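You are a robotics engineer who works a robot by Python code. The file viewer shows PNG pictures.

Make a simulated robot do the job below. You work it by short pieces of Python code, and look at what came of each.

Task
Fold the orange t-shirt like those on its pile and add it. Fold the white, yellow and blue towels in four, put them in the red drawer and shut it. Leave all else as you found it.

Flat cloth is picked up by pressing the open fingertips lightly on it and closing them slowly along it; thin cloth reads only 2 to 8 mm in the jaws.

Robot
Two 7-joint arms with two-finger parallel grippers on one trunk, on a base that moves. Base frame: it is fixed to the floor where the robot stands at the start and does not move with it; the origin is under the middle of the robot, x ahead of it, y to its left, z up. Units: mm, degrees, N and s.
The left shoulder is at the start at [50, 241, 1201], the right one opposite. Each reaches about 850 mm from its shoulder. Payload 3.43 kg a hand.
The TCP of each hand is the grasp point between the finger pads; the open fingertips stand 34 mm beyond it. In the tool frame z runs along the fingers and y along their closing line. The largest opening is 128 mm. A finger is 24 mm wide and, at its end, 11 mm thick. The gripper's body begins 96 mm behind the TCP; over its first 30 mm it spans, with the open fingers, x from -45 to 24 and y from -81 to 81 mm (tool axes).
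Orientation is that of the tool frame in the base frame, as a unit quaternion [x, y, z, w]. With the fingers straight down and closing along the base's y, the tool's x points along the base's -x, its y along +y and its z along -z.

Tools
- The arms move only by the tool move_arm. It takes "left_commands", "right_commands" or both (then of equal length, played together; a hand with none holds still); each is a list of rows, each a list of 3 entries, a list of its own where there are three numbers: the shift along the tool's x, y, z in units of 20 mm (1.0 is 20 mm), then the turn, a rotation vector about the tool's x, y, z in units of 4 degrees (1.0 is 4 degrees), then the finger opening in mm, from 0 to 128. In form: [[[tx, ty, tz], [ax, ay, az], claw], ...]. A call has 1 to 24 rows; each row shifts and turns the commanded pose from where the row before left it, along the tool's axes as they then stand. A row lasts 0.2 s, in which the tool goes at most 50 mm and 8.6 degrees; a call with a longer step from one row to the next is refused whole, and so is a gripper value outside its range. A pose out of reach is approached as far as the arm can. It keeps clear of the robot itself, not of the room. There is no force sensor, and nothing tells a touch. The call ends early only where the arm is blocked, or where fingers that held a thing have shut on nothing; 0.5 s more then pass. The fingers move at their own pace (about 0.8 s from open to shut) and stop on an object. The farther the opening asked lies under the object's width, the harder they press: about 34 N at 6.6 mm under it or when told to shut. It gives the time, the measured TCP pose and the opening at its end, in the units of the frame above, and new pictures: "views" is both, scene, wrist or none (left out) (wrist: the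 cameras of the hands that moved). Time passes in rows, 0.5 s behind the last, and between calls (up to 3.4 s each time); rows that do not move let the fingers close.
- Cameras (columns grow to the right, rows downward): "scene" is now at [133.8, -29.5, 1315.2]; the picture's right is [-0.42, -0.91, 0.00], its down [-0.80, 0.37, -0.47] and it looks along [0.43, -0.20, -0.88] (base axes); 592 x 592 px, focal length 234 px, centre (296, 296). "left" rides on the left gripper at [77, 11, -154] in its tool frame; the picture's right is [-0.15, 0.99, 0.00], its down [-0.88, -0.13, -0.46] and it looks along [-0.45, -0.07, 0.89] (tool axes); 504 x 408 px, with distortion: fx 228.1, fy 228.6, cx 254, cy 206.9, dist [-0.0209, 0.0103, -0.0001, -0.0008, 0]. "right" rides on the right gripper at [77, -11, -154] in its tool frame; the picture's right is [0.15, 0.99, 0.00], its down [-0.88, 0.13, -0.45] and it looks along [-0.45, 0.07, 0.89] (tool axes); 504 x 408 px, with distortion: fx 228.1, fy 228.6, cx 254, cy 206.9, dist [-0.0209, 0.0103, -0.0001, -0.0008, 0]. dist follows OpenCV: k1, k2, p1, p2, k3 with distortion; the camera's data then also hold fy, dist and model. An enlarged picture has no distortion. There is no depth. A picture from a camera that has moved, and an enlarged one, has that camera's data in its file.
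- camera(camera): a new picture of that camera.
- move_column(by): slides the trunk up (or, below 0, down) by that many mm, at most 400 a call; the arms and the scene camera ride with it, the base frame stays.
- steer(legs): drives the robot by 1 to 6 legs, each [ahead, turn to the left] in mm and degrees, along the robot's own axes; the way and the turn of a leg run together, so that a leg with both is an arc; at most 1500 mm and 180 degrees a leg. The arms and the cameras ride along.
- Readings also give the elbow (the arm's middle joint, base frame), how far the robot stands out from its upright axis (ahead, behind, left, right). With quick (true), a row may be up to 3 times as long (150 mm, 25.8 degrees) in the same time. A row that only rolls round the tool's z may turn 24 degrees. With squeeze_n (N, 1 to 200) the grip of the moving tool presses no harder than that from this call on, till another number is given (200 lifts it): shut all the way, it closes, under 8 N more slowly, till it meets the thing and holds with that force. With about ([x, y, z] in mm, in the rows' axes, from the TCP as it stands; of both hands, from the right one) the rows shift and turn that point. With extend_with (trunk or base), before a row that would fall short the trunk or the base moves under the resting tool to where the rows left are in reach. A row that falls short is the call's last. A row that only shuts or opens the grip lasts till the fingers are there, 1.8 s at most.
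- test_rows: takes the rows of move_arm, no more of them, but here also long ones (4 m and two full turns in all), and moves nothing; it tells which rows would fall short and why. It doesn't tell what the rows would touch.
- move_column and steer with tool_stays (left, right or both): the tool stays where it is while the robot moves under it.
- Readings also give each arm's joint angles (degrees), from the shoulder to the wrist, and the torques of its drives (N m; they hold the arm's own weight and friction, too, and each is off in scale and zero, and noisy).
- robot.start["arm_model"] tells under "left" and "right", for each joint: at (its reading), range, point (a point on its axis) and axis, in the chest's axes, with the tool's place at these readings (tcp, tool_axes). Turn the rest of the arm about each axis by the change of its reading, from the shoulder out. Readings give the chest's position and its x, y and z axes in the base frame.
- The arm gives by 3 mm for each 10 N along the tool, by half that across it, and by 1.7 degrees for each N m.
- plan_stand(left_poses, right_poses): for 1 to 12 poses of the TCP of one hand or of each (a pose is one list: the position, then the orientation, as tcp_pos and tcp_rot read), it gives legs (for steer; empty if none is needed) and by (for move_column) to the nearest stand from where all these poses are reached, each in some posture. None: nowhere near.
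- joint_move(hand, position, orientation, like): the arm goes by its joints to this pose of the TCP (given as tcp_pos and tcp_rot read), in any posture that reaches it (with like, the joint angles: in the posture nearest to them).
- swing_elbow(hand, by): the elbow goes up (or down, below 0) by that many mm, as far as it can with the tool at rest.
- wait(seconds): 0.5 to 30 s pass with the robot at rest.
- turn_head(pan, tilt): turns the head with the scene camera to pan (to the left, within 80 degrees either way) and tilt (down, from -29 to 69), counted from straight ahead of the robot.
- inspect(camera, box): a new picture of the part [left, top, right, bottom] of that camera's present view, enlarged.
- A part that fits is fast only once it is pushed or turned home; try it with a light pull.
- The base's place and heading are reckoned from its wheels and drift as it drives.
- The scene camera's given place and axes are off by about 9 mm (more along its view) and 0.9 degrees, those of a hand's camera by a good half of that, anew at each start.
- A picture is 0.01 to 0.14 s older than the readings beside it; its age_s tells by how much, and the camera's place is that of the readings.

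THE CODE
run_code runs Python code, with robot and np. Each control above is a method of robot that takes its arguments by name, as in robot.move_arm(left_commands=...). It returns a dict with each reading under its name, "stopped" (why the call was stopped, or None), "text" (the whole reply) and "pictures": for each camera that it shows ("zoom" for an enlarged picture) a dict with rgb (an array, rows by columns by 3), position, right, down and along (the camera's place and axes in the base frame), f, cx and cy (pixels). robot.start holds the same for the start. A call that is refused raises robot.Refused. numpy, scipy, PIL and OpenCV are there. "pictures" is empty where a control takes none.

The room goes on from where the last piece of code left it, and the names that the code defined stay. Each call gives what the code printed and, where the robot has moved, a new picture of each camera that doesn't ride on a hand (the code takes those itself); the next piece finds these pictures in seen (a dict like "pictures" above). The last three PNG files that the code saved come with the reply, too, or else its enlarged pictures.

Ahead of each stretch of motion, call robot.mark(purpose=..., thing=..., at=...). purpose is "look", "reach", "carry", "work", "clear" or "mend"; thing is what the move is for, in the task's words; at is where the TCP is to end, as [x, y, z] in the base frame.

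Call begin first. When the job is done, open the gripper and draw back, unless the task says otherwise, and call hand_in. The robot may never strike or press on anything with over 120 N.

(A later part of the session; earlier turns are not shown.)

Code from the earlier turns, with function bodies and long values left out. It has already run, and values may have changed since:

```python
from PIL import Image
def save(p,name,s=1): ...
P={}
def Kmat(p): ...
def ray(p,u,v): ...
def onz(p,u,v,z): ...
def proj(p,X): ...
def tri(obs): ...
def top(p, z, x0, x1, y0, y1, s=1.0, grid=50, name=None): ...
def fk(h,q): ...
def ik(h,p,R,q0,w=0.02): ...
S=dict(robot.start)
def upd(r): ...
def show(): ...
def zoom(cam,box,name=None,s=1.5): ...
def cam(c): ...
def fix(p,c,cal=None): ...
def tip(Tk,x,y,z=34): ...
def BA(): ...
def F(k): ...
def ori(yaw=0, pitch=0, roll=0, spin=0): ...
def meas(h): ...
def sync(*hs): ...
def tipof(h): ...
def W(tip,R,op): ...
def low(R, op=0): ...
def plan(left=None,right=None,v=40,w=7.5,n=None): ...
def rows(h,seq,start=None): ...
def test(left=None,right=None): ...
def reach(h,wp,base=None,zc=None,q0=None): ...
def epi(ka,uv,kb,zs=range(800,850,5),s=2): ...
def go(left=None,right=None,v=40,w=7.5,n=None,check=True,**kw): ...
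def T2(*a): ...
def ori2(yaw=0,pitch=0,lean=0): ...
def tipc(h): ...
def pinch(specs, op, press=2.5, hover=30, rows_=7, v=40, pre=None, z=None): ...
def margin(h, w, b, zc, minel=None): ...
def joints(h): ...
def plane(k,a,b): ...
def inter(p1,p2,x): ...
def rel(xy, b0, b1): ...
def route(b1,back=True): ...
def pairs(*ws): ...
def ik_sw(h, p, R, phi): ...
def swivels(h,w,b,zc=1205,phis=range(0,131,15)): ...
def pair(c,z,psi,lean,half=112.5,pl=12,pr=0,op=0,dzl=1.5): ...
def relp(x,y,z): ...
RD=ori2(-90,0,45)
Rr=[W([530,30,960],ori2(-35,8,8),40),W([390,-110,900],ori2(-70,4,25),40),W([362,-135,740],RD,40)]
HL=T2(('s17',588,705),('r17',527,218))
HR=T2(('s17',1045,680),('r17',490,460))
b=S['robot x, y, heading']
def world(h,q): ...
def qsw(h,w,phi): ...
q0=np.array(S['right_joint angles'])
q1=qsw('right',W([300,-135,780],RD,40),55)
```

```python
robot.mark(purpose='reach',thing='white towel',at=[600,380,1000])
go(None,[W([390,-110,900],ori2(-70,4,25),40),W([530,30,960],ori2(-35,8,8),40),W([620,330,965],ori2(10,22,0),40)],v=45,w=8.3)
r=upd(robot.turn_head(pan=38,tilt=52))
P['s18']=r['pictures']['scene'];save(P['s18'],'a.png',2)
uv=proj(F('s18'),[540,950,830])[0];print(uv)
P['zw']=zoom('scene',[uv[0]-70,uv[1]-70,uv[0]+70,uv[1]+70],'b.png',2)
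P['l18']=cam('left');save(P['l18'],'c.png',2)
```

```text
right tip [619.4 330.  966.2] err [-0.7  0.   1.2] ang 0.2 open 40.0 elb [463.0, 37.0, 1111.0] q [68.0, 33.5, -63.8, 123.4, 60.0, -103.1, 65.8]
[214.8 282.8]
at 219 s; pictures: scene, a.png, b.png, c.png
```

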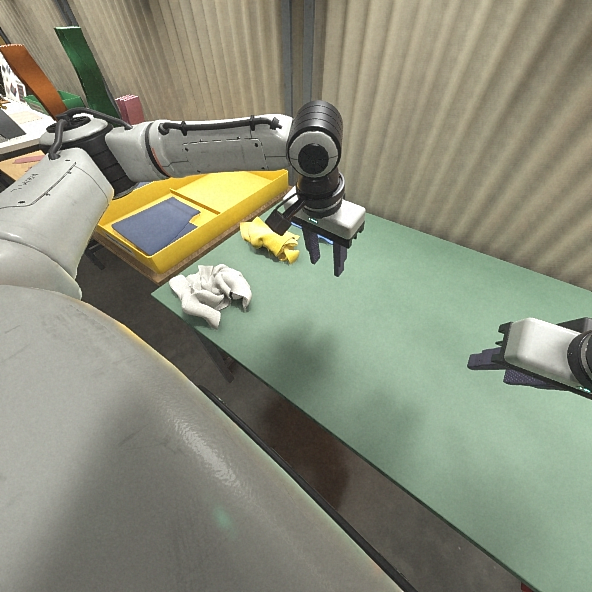

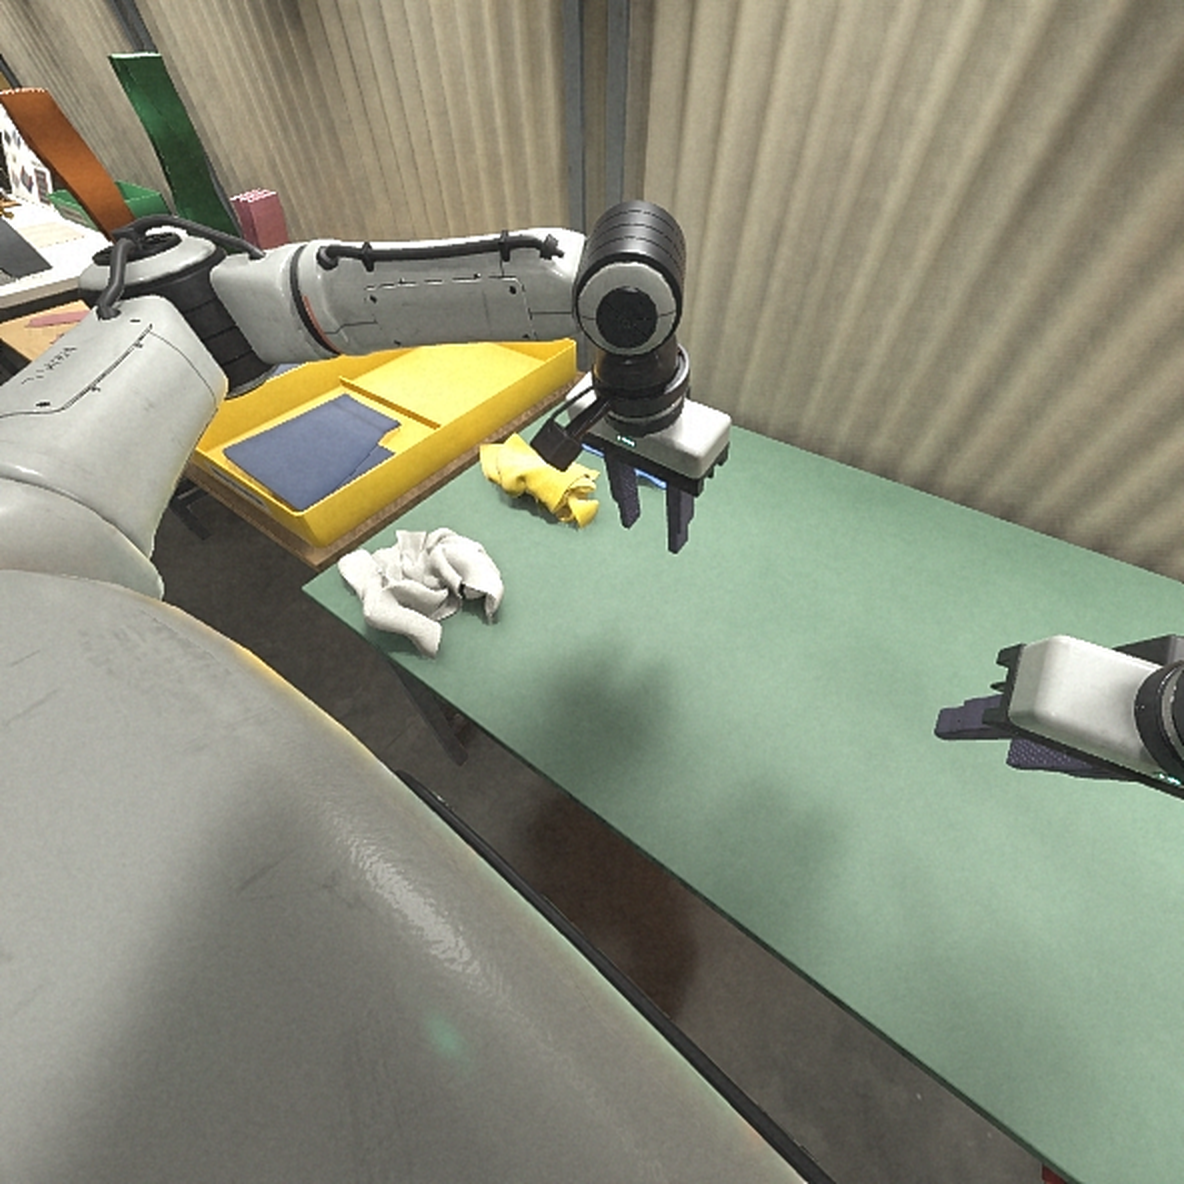

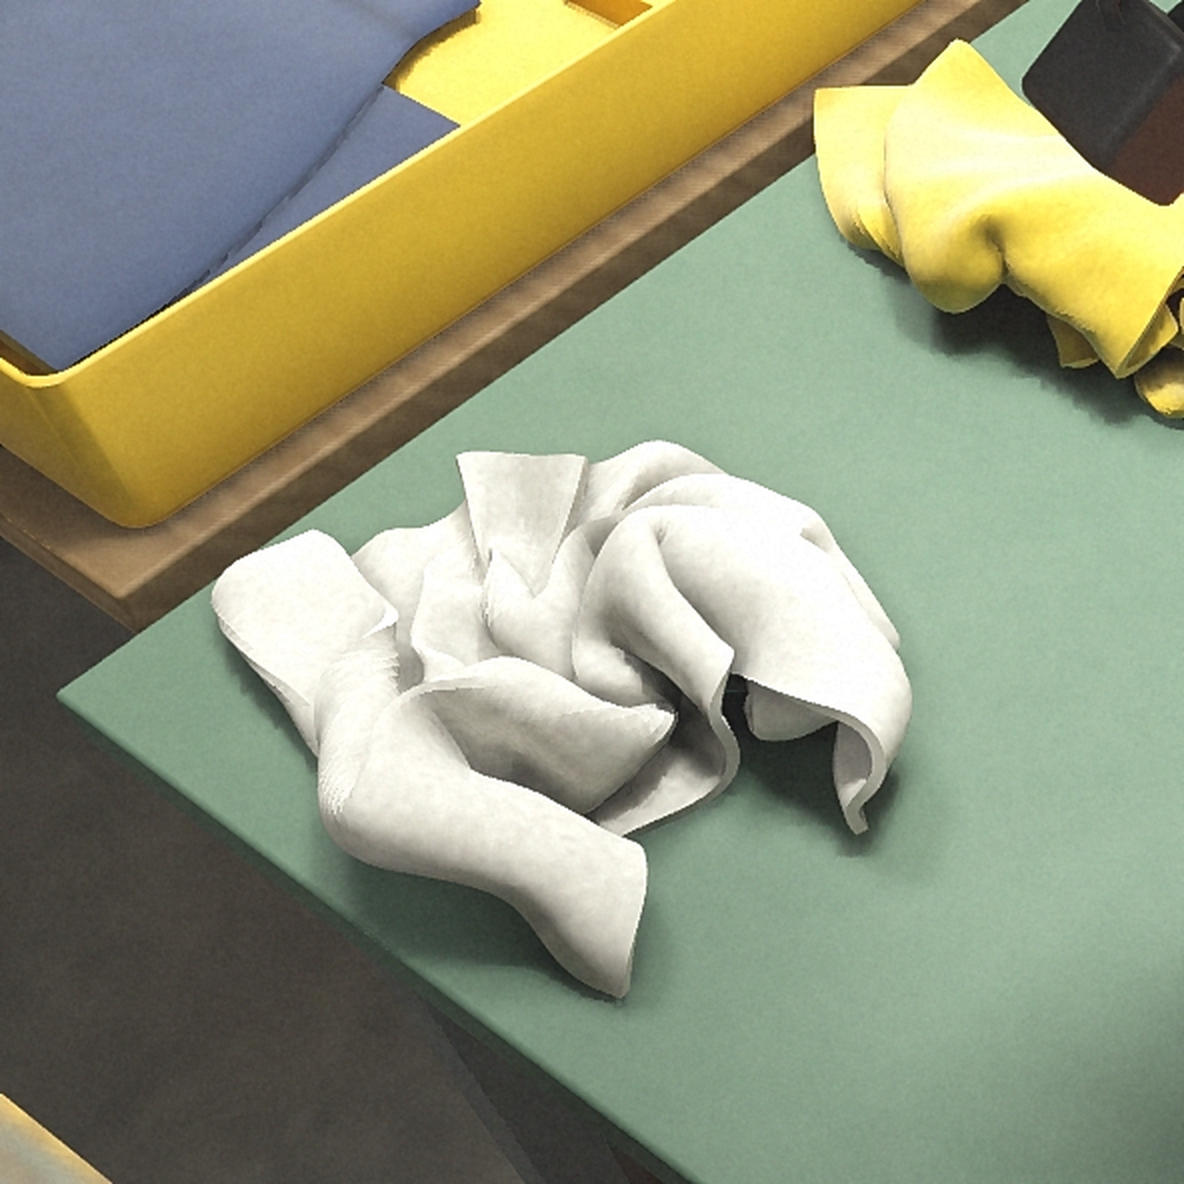

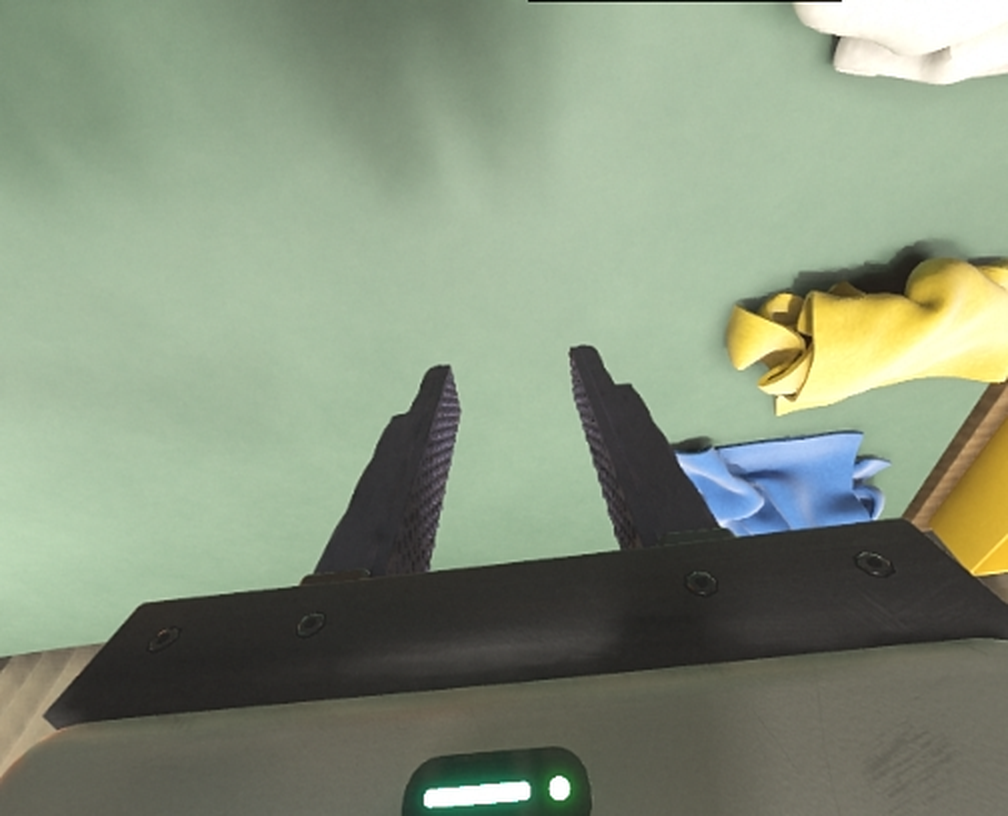

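```python
robot.mark(purpose='reach',thing='white towel (a corner)',at=[530,800,835])
go([W([700,720,1000],ori2(10,18),50),W([730,800,1020],ori2(20,20),50)],[W([560,560,920],ori2(50,32),40),W([510,745,865],ori2(85,40),40)],v=45,w=8.3)
P['r19']=zoom('right',[130,130,400,349],'a.png',2)
uv=proj(F('s18'),[500,880,830])[0]
P['zw2']=zoom('scene',[uv[0]-45,uv[1]-45,uv[0]+45,uv[1]+45],'b.png',2)
```

```text
left tip [ 730.3  800.2 1020. ] err [0.3 0.3 0.1] ang 0.4 open 50.4 elb [403.0, 941.0, 1214.0] q [92.7, 61.5, -80.8, 98.6, 76.2, -90.5, 57.1]
right tip [508.5 743.8 867.2] err [-1.4 -1.2  2.2] ang 0.2 open 40.0 elb [481.0, 271.0, 1059.0] q [61.1, -10.8, -87.1, 83.8, 56.3, -54.9, 7.2]
at 221 s; pictures: scene, a.png, b.png
```

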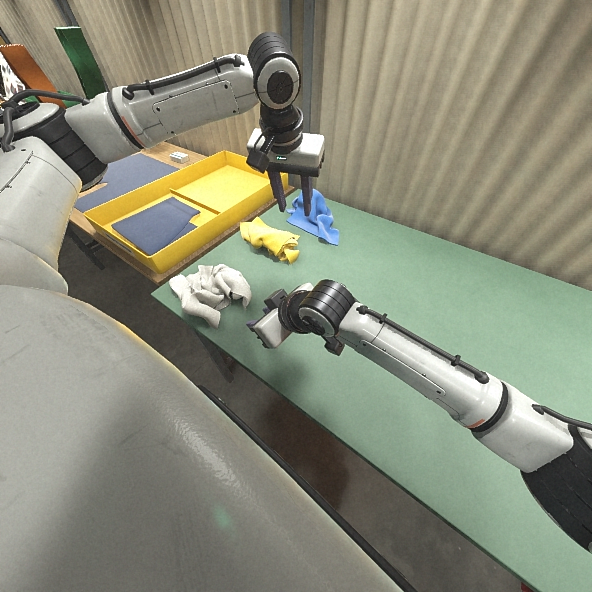

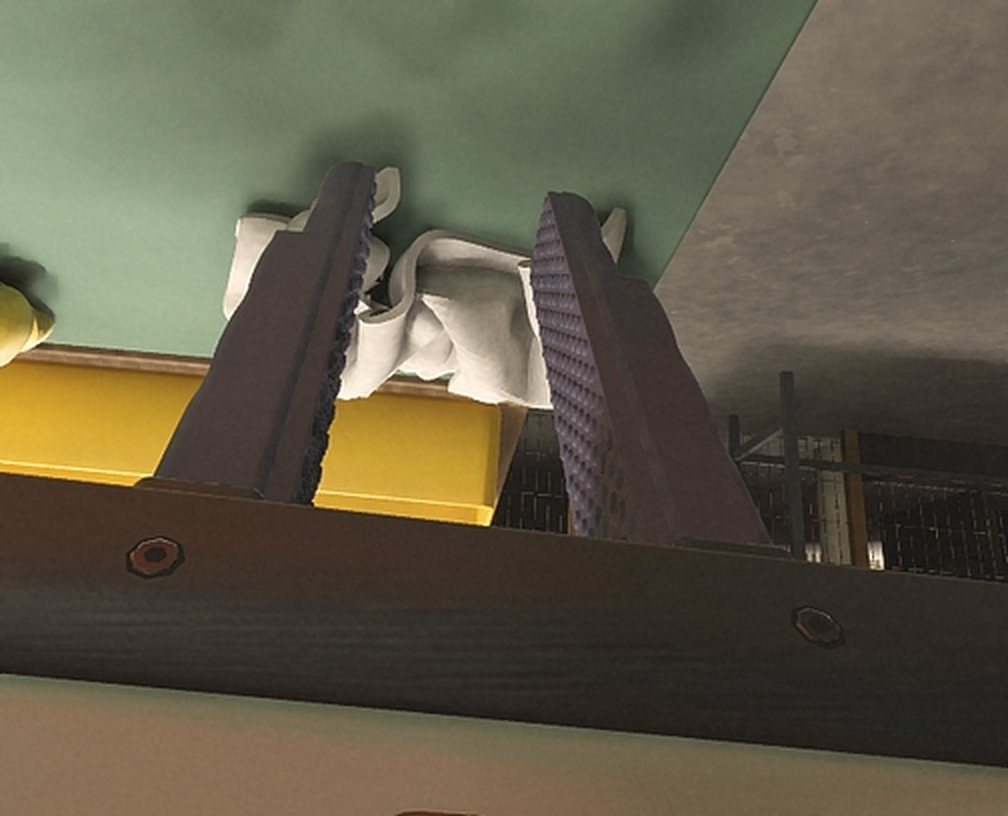

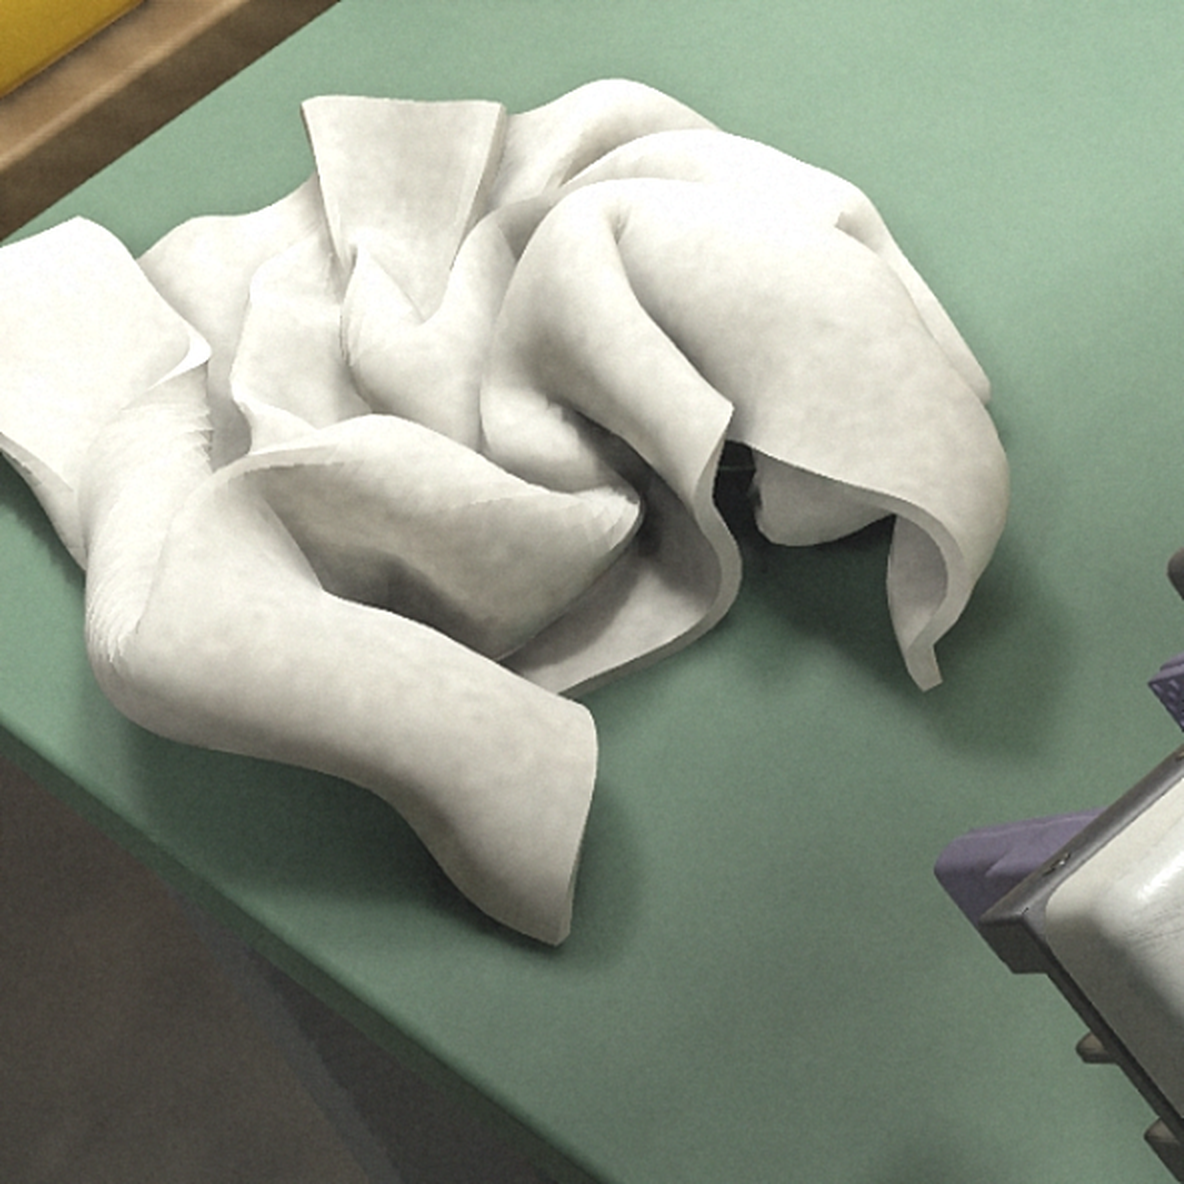

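```python
print('B',T2(('zw2',932,686),('r19',390,168)),'A',T2(('zw2',560,942),('r19',618,210)))
print('B2',T2(('zw2',928,648),('r19',393,200)),'crest',T2(('zw2',730,408),('r19',362,318)),'Acrest',T2(('zw2',590,712),('r19',520,266)))
print(epi('zw2',(955,570),'r19',range(820,865,10)));print(epi('zw2',(888,590),'r19',range(805,850,10)))
print(epi('zw2',(450,870),'r19',range(802,850,10)))
```

```text
B (array([535. , 826.7, 804.3]), [1.0, 1.0]) A (array([447.9, 844.4, 802.3]), [1.7, 1.7])
B2 (array([533.3, 823.4, 819.9]), [0.6, 0.6]) crest (array([545.5, 886.7, 841.3]), [0.5, 0.5]) Acrest (array([483. , 868.3, 819.2]), [0.9, 0.9])
[(820, [552.0, 833.0], [342.0, 209.0]), (830, [547.0, 826.0], [349.0, 226.0]), (840, [543.0, 820.0], [356.0, 245.0]), (850, [538.0, 813.0], [364.0, 265.0]), (860, [534.0, 806.0], [372.0, 286.0])]
[(805, [546.0, 851.0], [367.0, 198.0]), (815, [542.0, 844.0], [373.0, 214.0]), (825, [537.0, 837.0], [380.0, 230.0]), (835, [533.0, 830.0], [388.0, 248.0]), (845, [529.0, 824.0], [395.0, 267.0])]
[(802, [445.0, 874.0], [616.0, 242.0]), (812, [442.0, 867.0], [624.0, 257.0]), (822, [440.0, 859.0], [634.0, 273.0]), (832, [437.0, 852.0], [644.0, 290.0]), (842, [435.0, 845.0], [655.0, 308.0])]
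at 221 s; pictures: none, as the robot has not moved
```

```python
for yaw,pit in((65,52),(75,52),(80,45)):
    Rg=ori2(yaw,pit);d=Rg.apply([0,0,1]);t=np.array([542,839,815.])
    print(yaw,pit);test(None,[W(t-d*45,Rg,40),W(t,Rg,40)])
```

```text
65 52
right hand would fall short: row 1, 2 (row 1: the arm would meet the robot's body; short by 33.0 mm and 12.0 degrees; no clear posture reaches the last pose from here; with extend_with the robot looks for a place from which the rows are in reach)
75 52
right hand would fall short: row 1, 2 (row 1: the arm would meet the robot's body; short by 20.0 mm and 5.0 degrees; no clear posture reaches the last pose from here; with extend_with the robot looks for a place from which the rows are in reach)
80 45
right hand would fall short: row 1, 2 (row 1: the arm would meet the robot's body; short by 39.0 mm and 4.0 degrees; no clear posture reaches the last pose from here; with extend_with the robot looks for a place from which the rows are in reach)
at 221 s; pictures: scene
```

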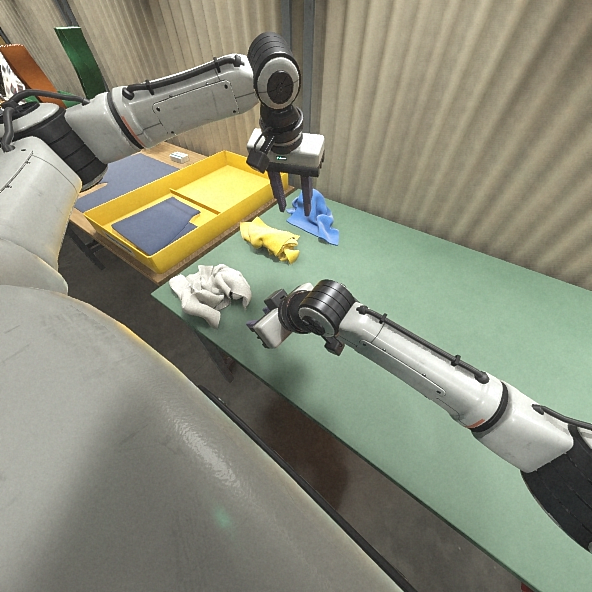

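```python
r=upd(robot.steer(legs=[[0,25]],tool_stays='both'));sync();show()
Rg=ori2(68,52);d=Rg.apply([0,0,1]);t=np.array([542,839,815.])
go(None,[W(t-d*40,Rg,40)],v=30)
P['r20']=zoom('right',[170,130,340,267],'a.png',2)
print(proj(F('r20'),[[535,826.7,804.3],[533.3,823.4,819.9]])*2)
```

```text
t 225.7 base [172.9, 443.4, 22.6] chest [173.0, 443.5, 1204.8] out [670.0, 280.0, 390.0, 360.0]
left [722.8, 792.0, 1051.5] [-0.167, 0.971, 0.028, 0.169] 50.4 q [92.5, 18.3, -80.6, 66.3, 74.4, -86.1, 44.0] elb [372.0, 874.0, 1221.0]
right [509.5, 719.2, 892.8] [-0.632, 0.694, 0.232, 0.253] 40.0 q [58.2, 16.0, -81.9, 106.3, 42.7, -60.4, 28.0] elb [577.0, 279.0, 1047.0]
right tip [529.7 809.7 840. ] err [-0.4 -0.1  0.3] ang 0.3 open 40.0 elb [520.0, 320.0, 988.0] q [45.3, 4.9, -81.1, 94.4, 10.1, -56.4, 47.6]
[[506.8 184.1]
 [500.7 264. ]]
at 227 s; pictures: scene, a.png
```

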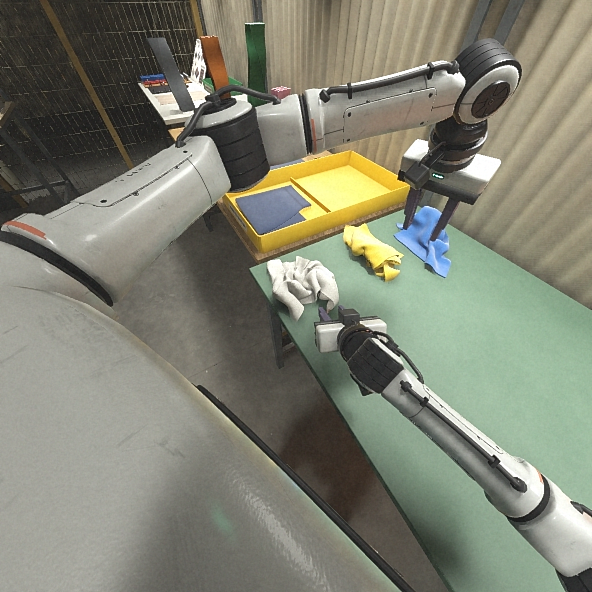

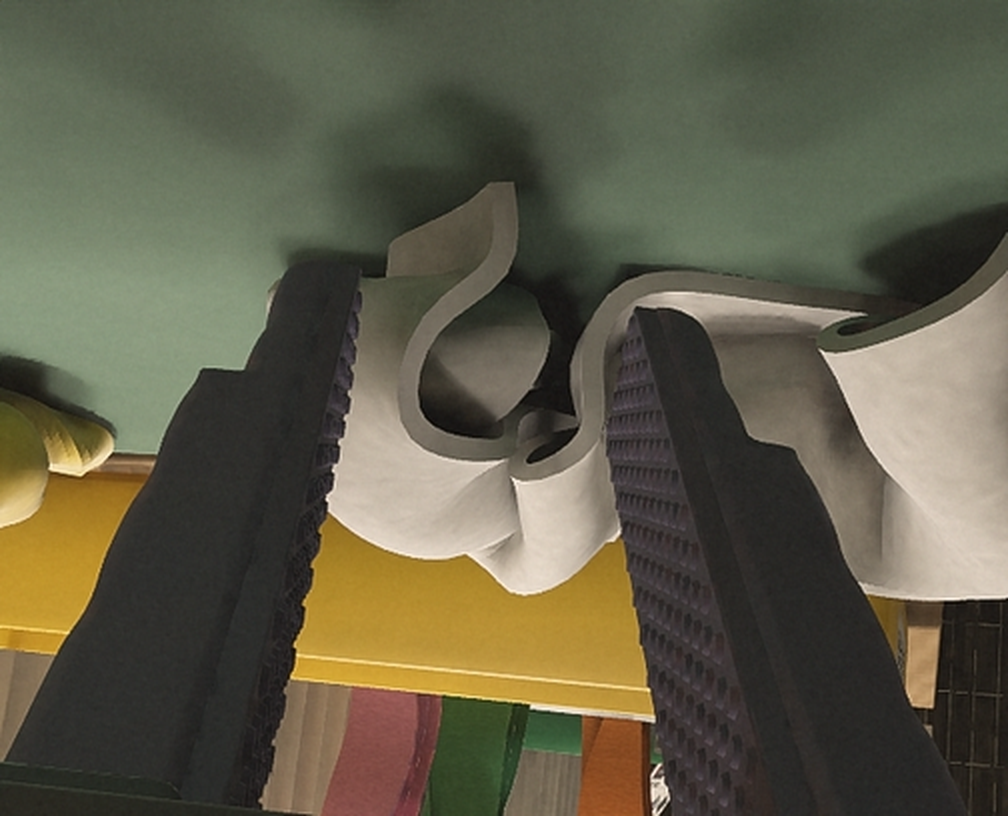

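```python
t=np.array([543,838,814.])
go(None,[W(t,Rg,40),W(t,Rg,0)],v=14,n=[1,5])
P['r20']=zoom('right',[170,130,340,267],'a.png',2)
```

```text
right tip [542.8 837.9 814. ] err [-0.2 -0.2 -0. ] ang 0.2 open 4.0 elb [510.0, 343.0, 988.0] q [45.1, 0.2, -81.2, 83.1, 9.7, -49.7, 46.4]
at 230 s; pictures: scene, a.png
```

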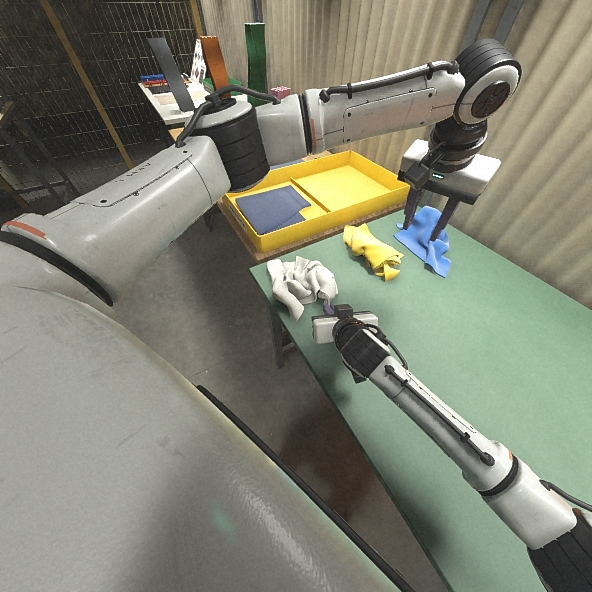

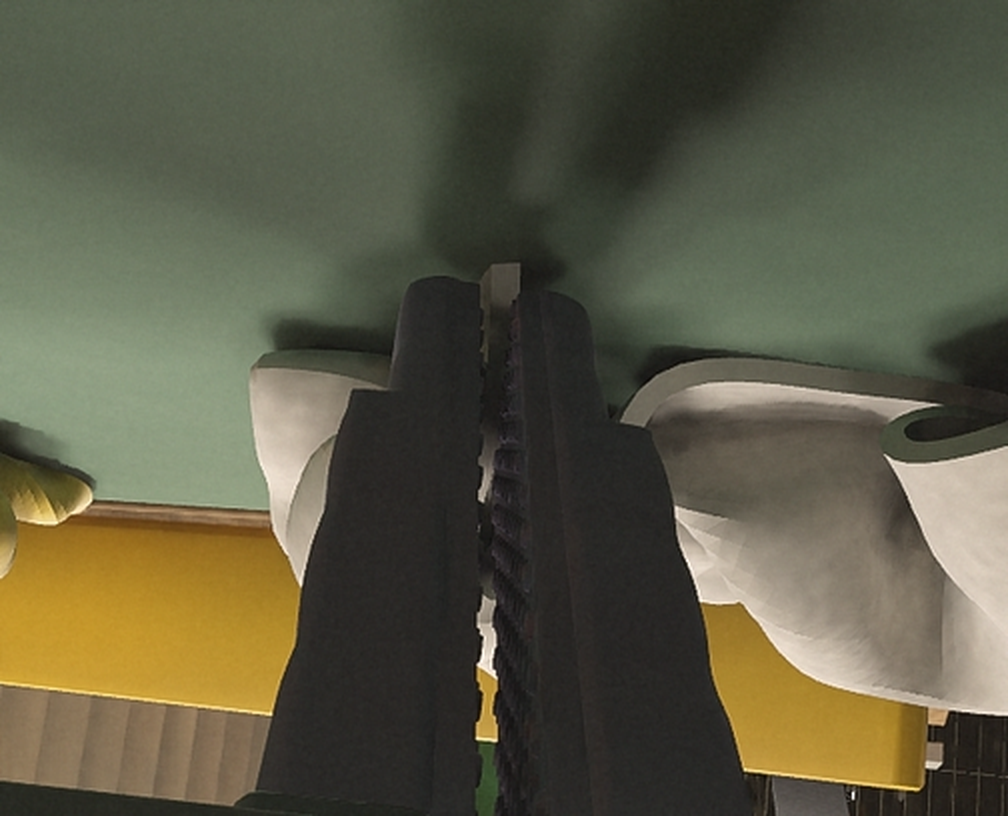

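```python
robot.mark(purpose='work',thing='white towel: open it out',at=[600,540,1190])
Rr=[W([550,800,870],ori2(72,42,-4),0),W([590,690,1020],ori2(85,20,-25),0),W([630,540,1170],ori2(95,0,-52),0)]
go(None,Rr,v=30)
r=upd(robot.turn_head(pan=0,tilt=45))
P['s21']=r['pictures']['scene'];save(P['s21'],'a.png',2)
P['r21']=cam('right');P['l21']=cam('left')
Image.fromarray(np.hstack([P['l21']['rgb'],P['r21']['rgb']])).resize((1512,612),Image.LANCZOS).save('c.png')
```

```text
right tip [ 629.9  540.5 1169.7] err [ 0.1  0.4 -0. ] ang 0.5 open 4.0 elb [555.0, 260.0, 1398.0] q [130.3, 17.8, -96.6, 122.4, 80.6, -100.3, 26.9]
at 237 s; pictures: scene, a.png, c.png
```

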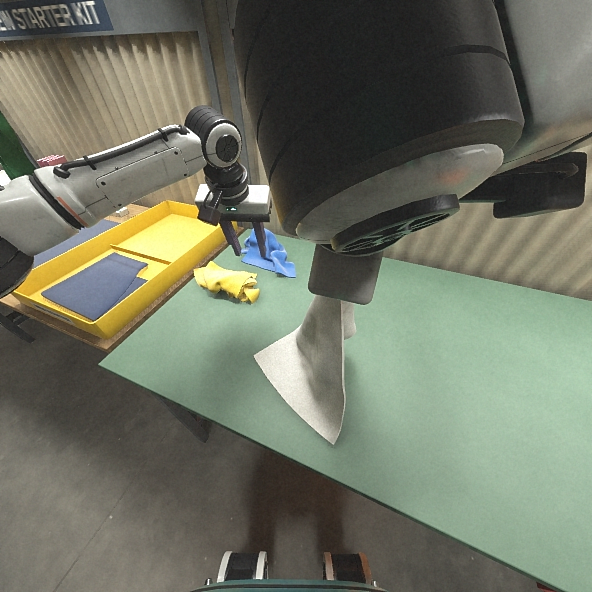

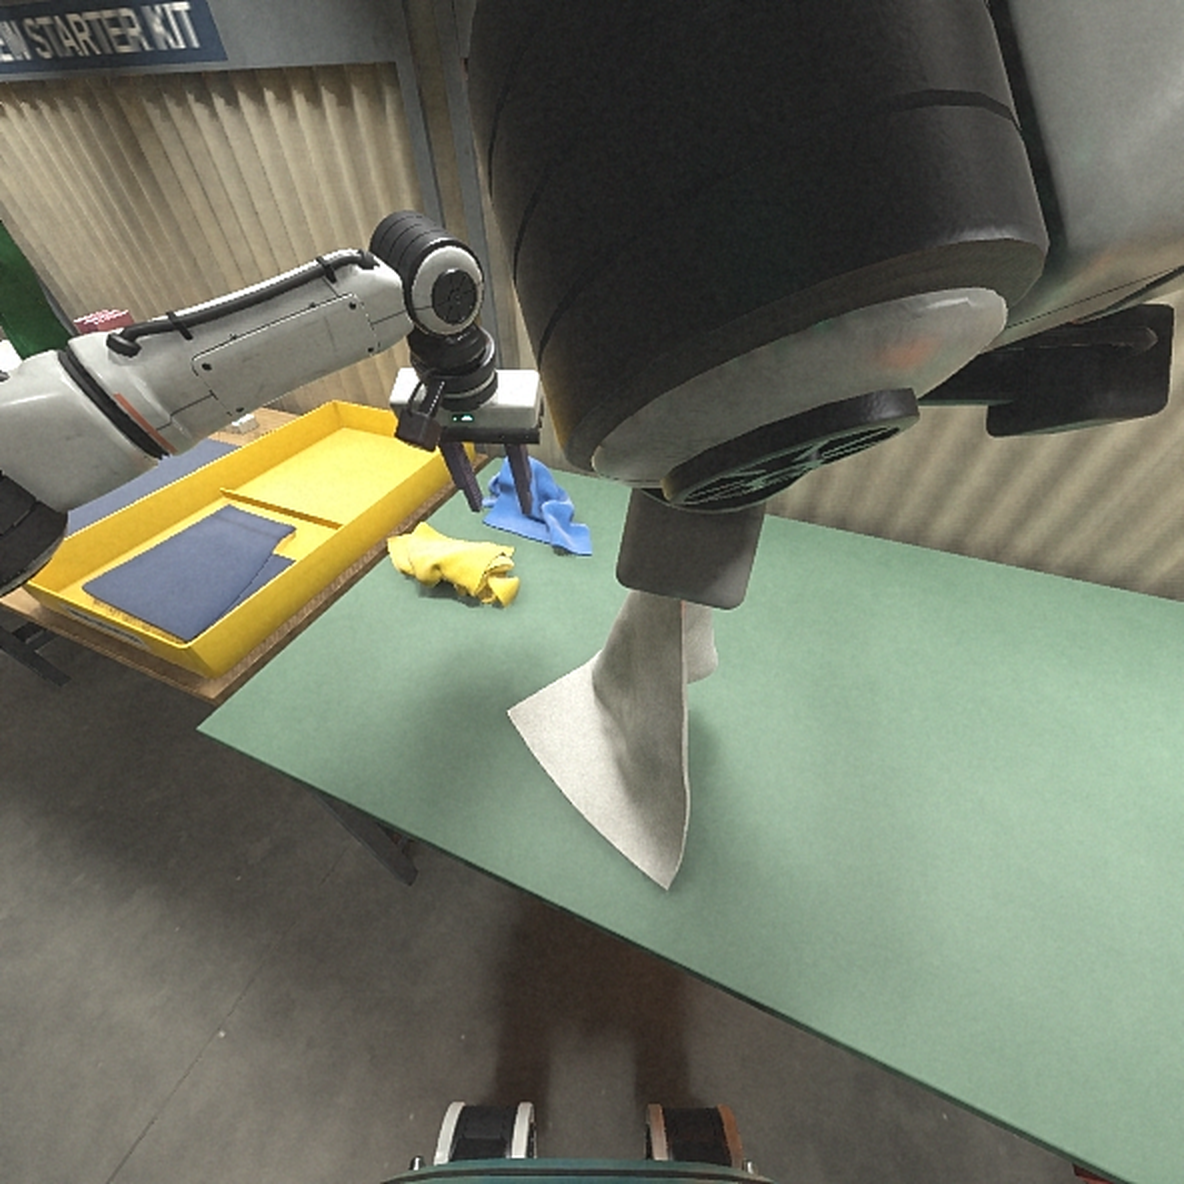

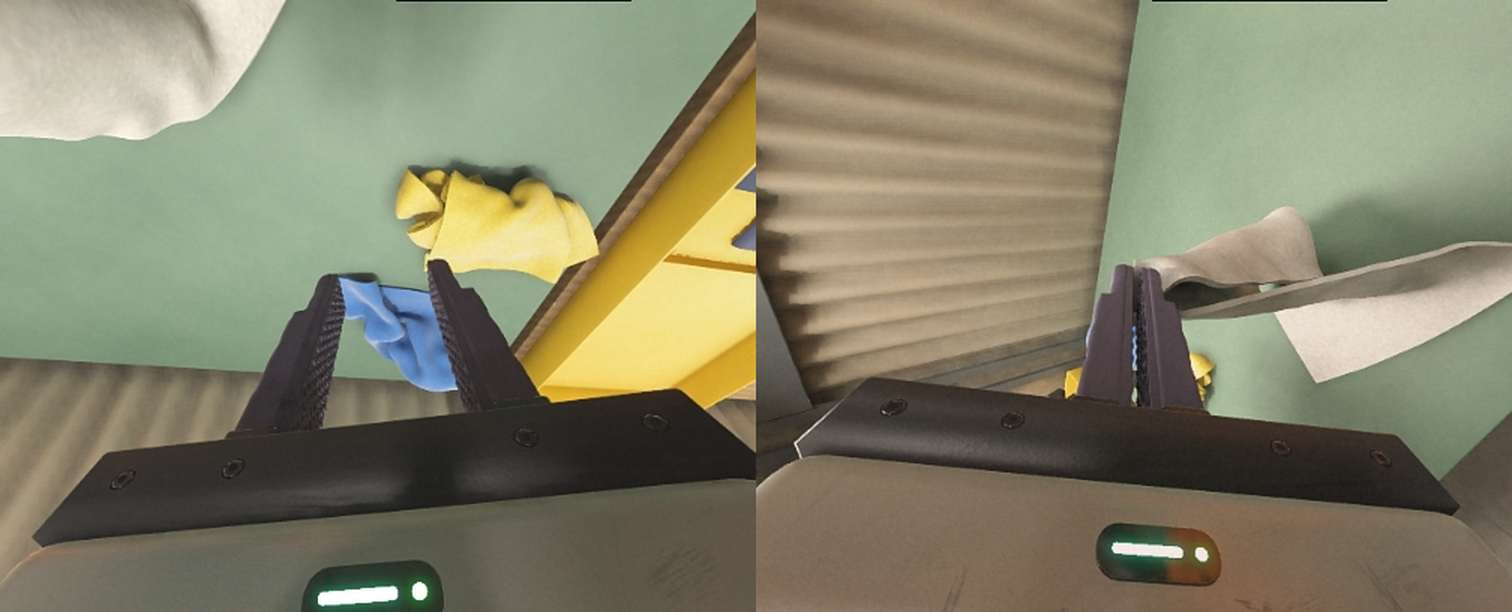

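```python
show()
```

```text
t 235.9 base [172.9, 443.4, 22.6] chest [173.0, 443.5, 1204.5] out [670.0, 280.0, 390.0, 380.0]
left [722.7, 792.2, 1051.4] [-0.167, 0.971, 0.028, 0.169] 50.4 q [92.5, 18.4, -80.6, 66.4, 74.4, -86.1, 44.0] elb [372.0, 874.0, 1221.0]
right [603.5, 537.9, 1190.3] [0.663, -0.607, 0.295, -0.324] 4.0 q [130.3, 17.6, -96.8, 122.7, 80.1, -100.4, 27.5] elb [555.0, 261.0, 1398.0]
at 237 s; pictures: none, as the robot has not moved
```

```python
P['s22']=cam('scene');P['l22']=cam('left');P['r22']=cam('right')
save(P['s22'],'a.png',2);save(P['l22'],'b.png',2);save(P['r22'],'c.png',2)
for k in('s22','l22','r22'): print(k,np.round(P[k]['position']),np.round(P[k]['along'],2))
```

```text
s22 [ 321.  505. 1343.] [ 0.7  0.3 -0.7]
l22 [ 601.  761. 1170.] [ 0.7  0.2 -0.7]
r22 [ 496.  450. 1293.] [ 0.6  0.5 -0.6]
at 240 s; pictures: a.png, b.png, c.png
```

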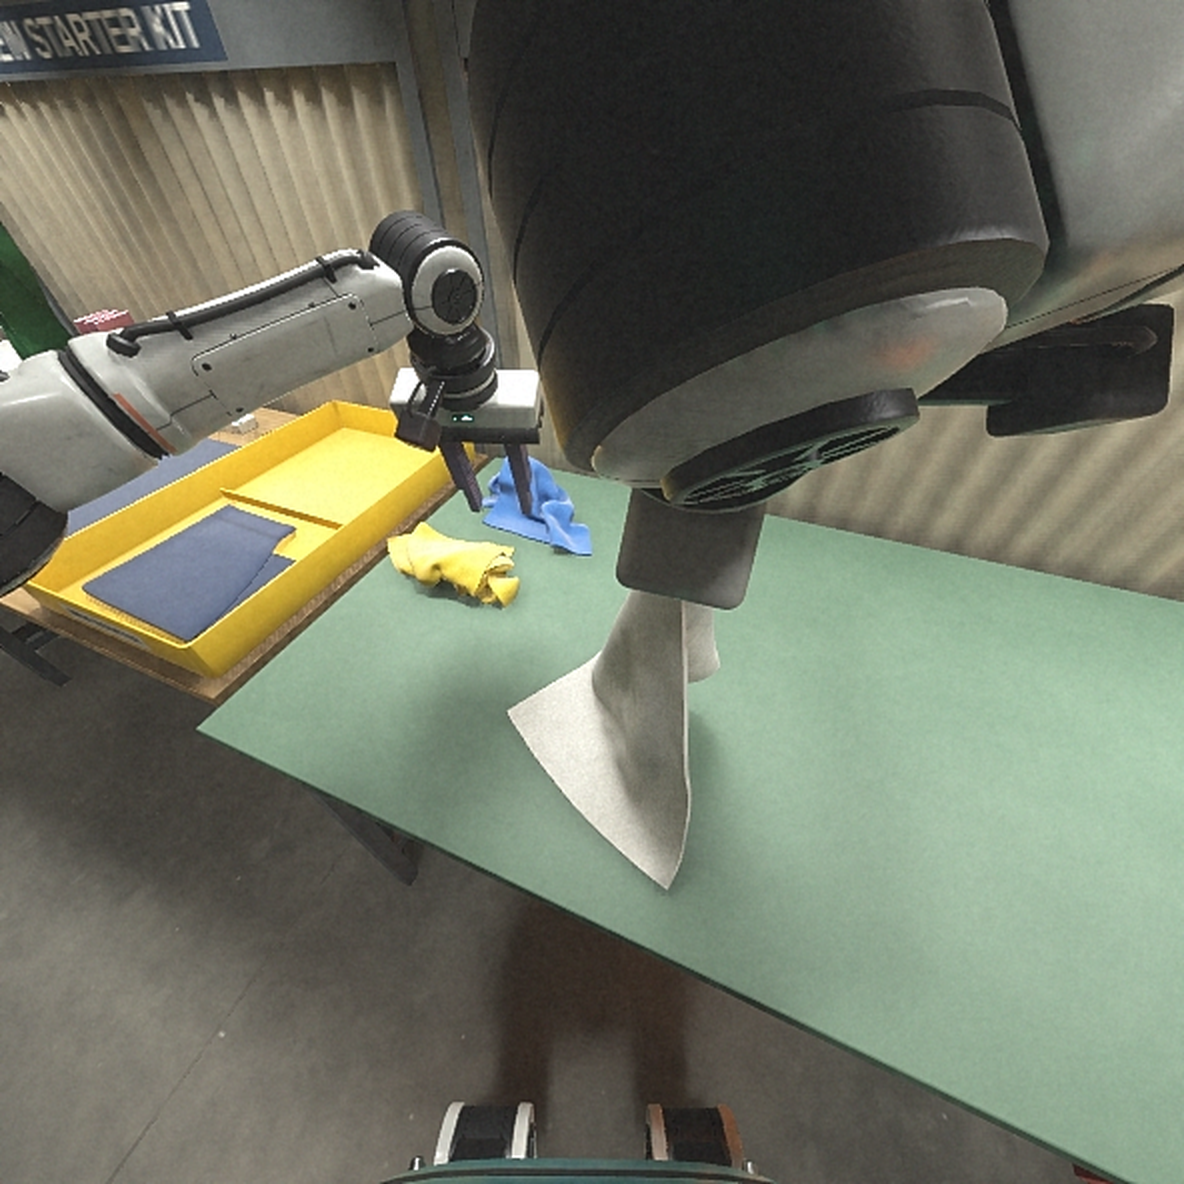

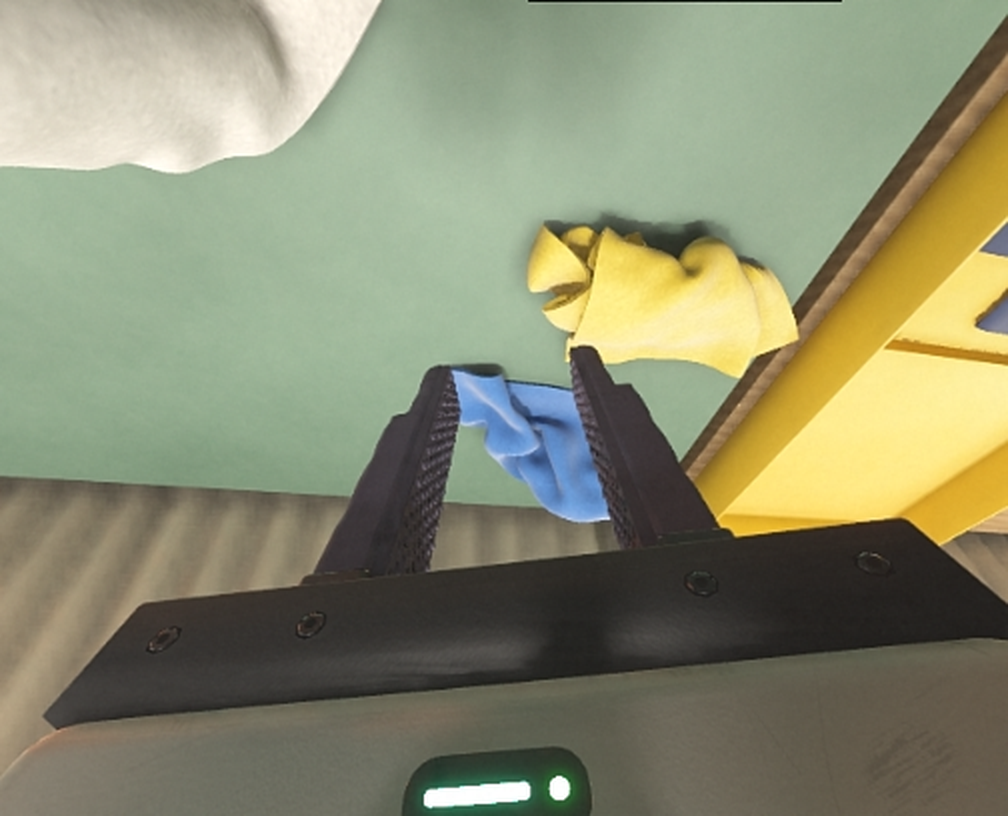

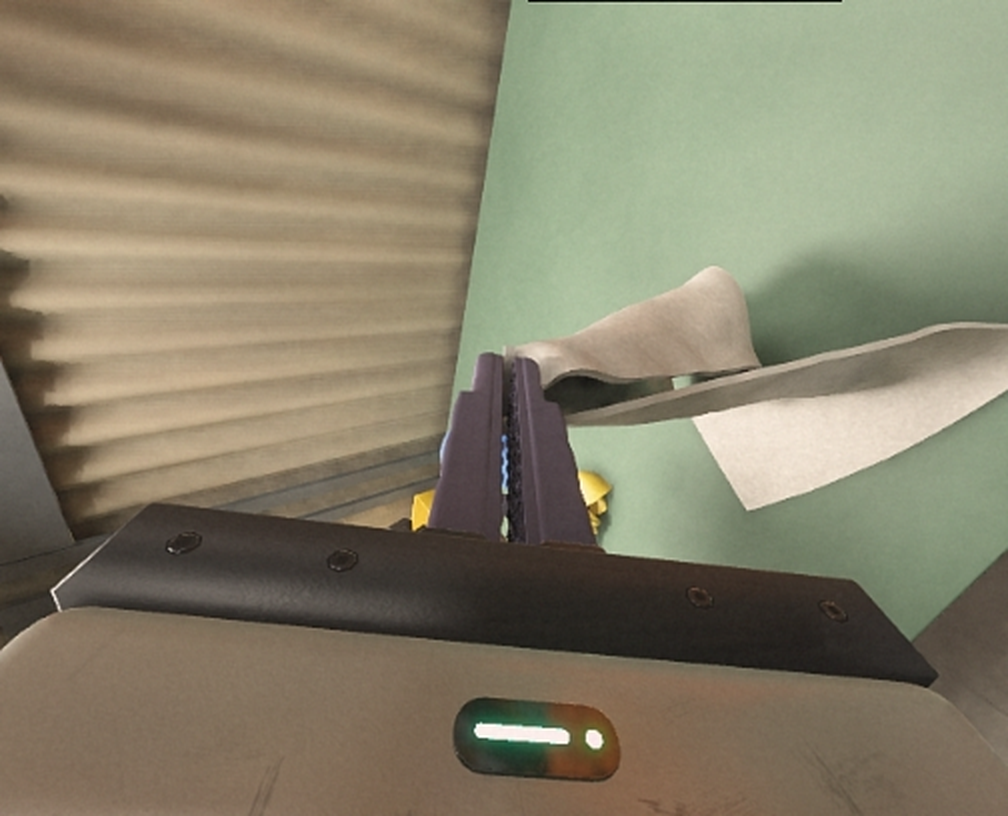

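```python
print(T2(('s22',508,713),('r22',748,510)))
print(onz(F('s22'),668/2,888/2,803), onz(F('s22'),508/2,713/2,803))
print(tipof('right'))
print(T2(('s22',720,668),('r22',712,267)))
P['z22']=zoom('scene',[235,270,415,450],'a.png',1.7)
P['rz22']=zoom('right',[240,110,420,270],'b.png',2)
P['lz22']=zoom('left',[0,0,210,150],'c.png',2)
for k in ('z22','rz22','lz22'): print(P[k]['rgb'].shape)
```

```text
(array([588.5, 737. , 805.9]), [2.6, 2.6])
[477.8 486.7 803. ] [588.1 735.8 803. ]
[ 630.2  540.3 1169.4]
(array([689.2, 501.9, 904.8]), [5.2, 5.2])
(592, 592, 3)
(408, 504, 3)
(408, 504, 3)
at 240 s; pictures: a.png, b.png, c.png
```

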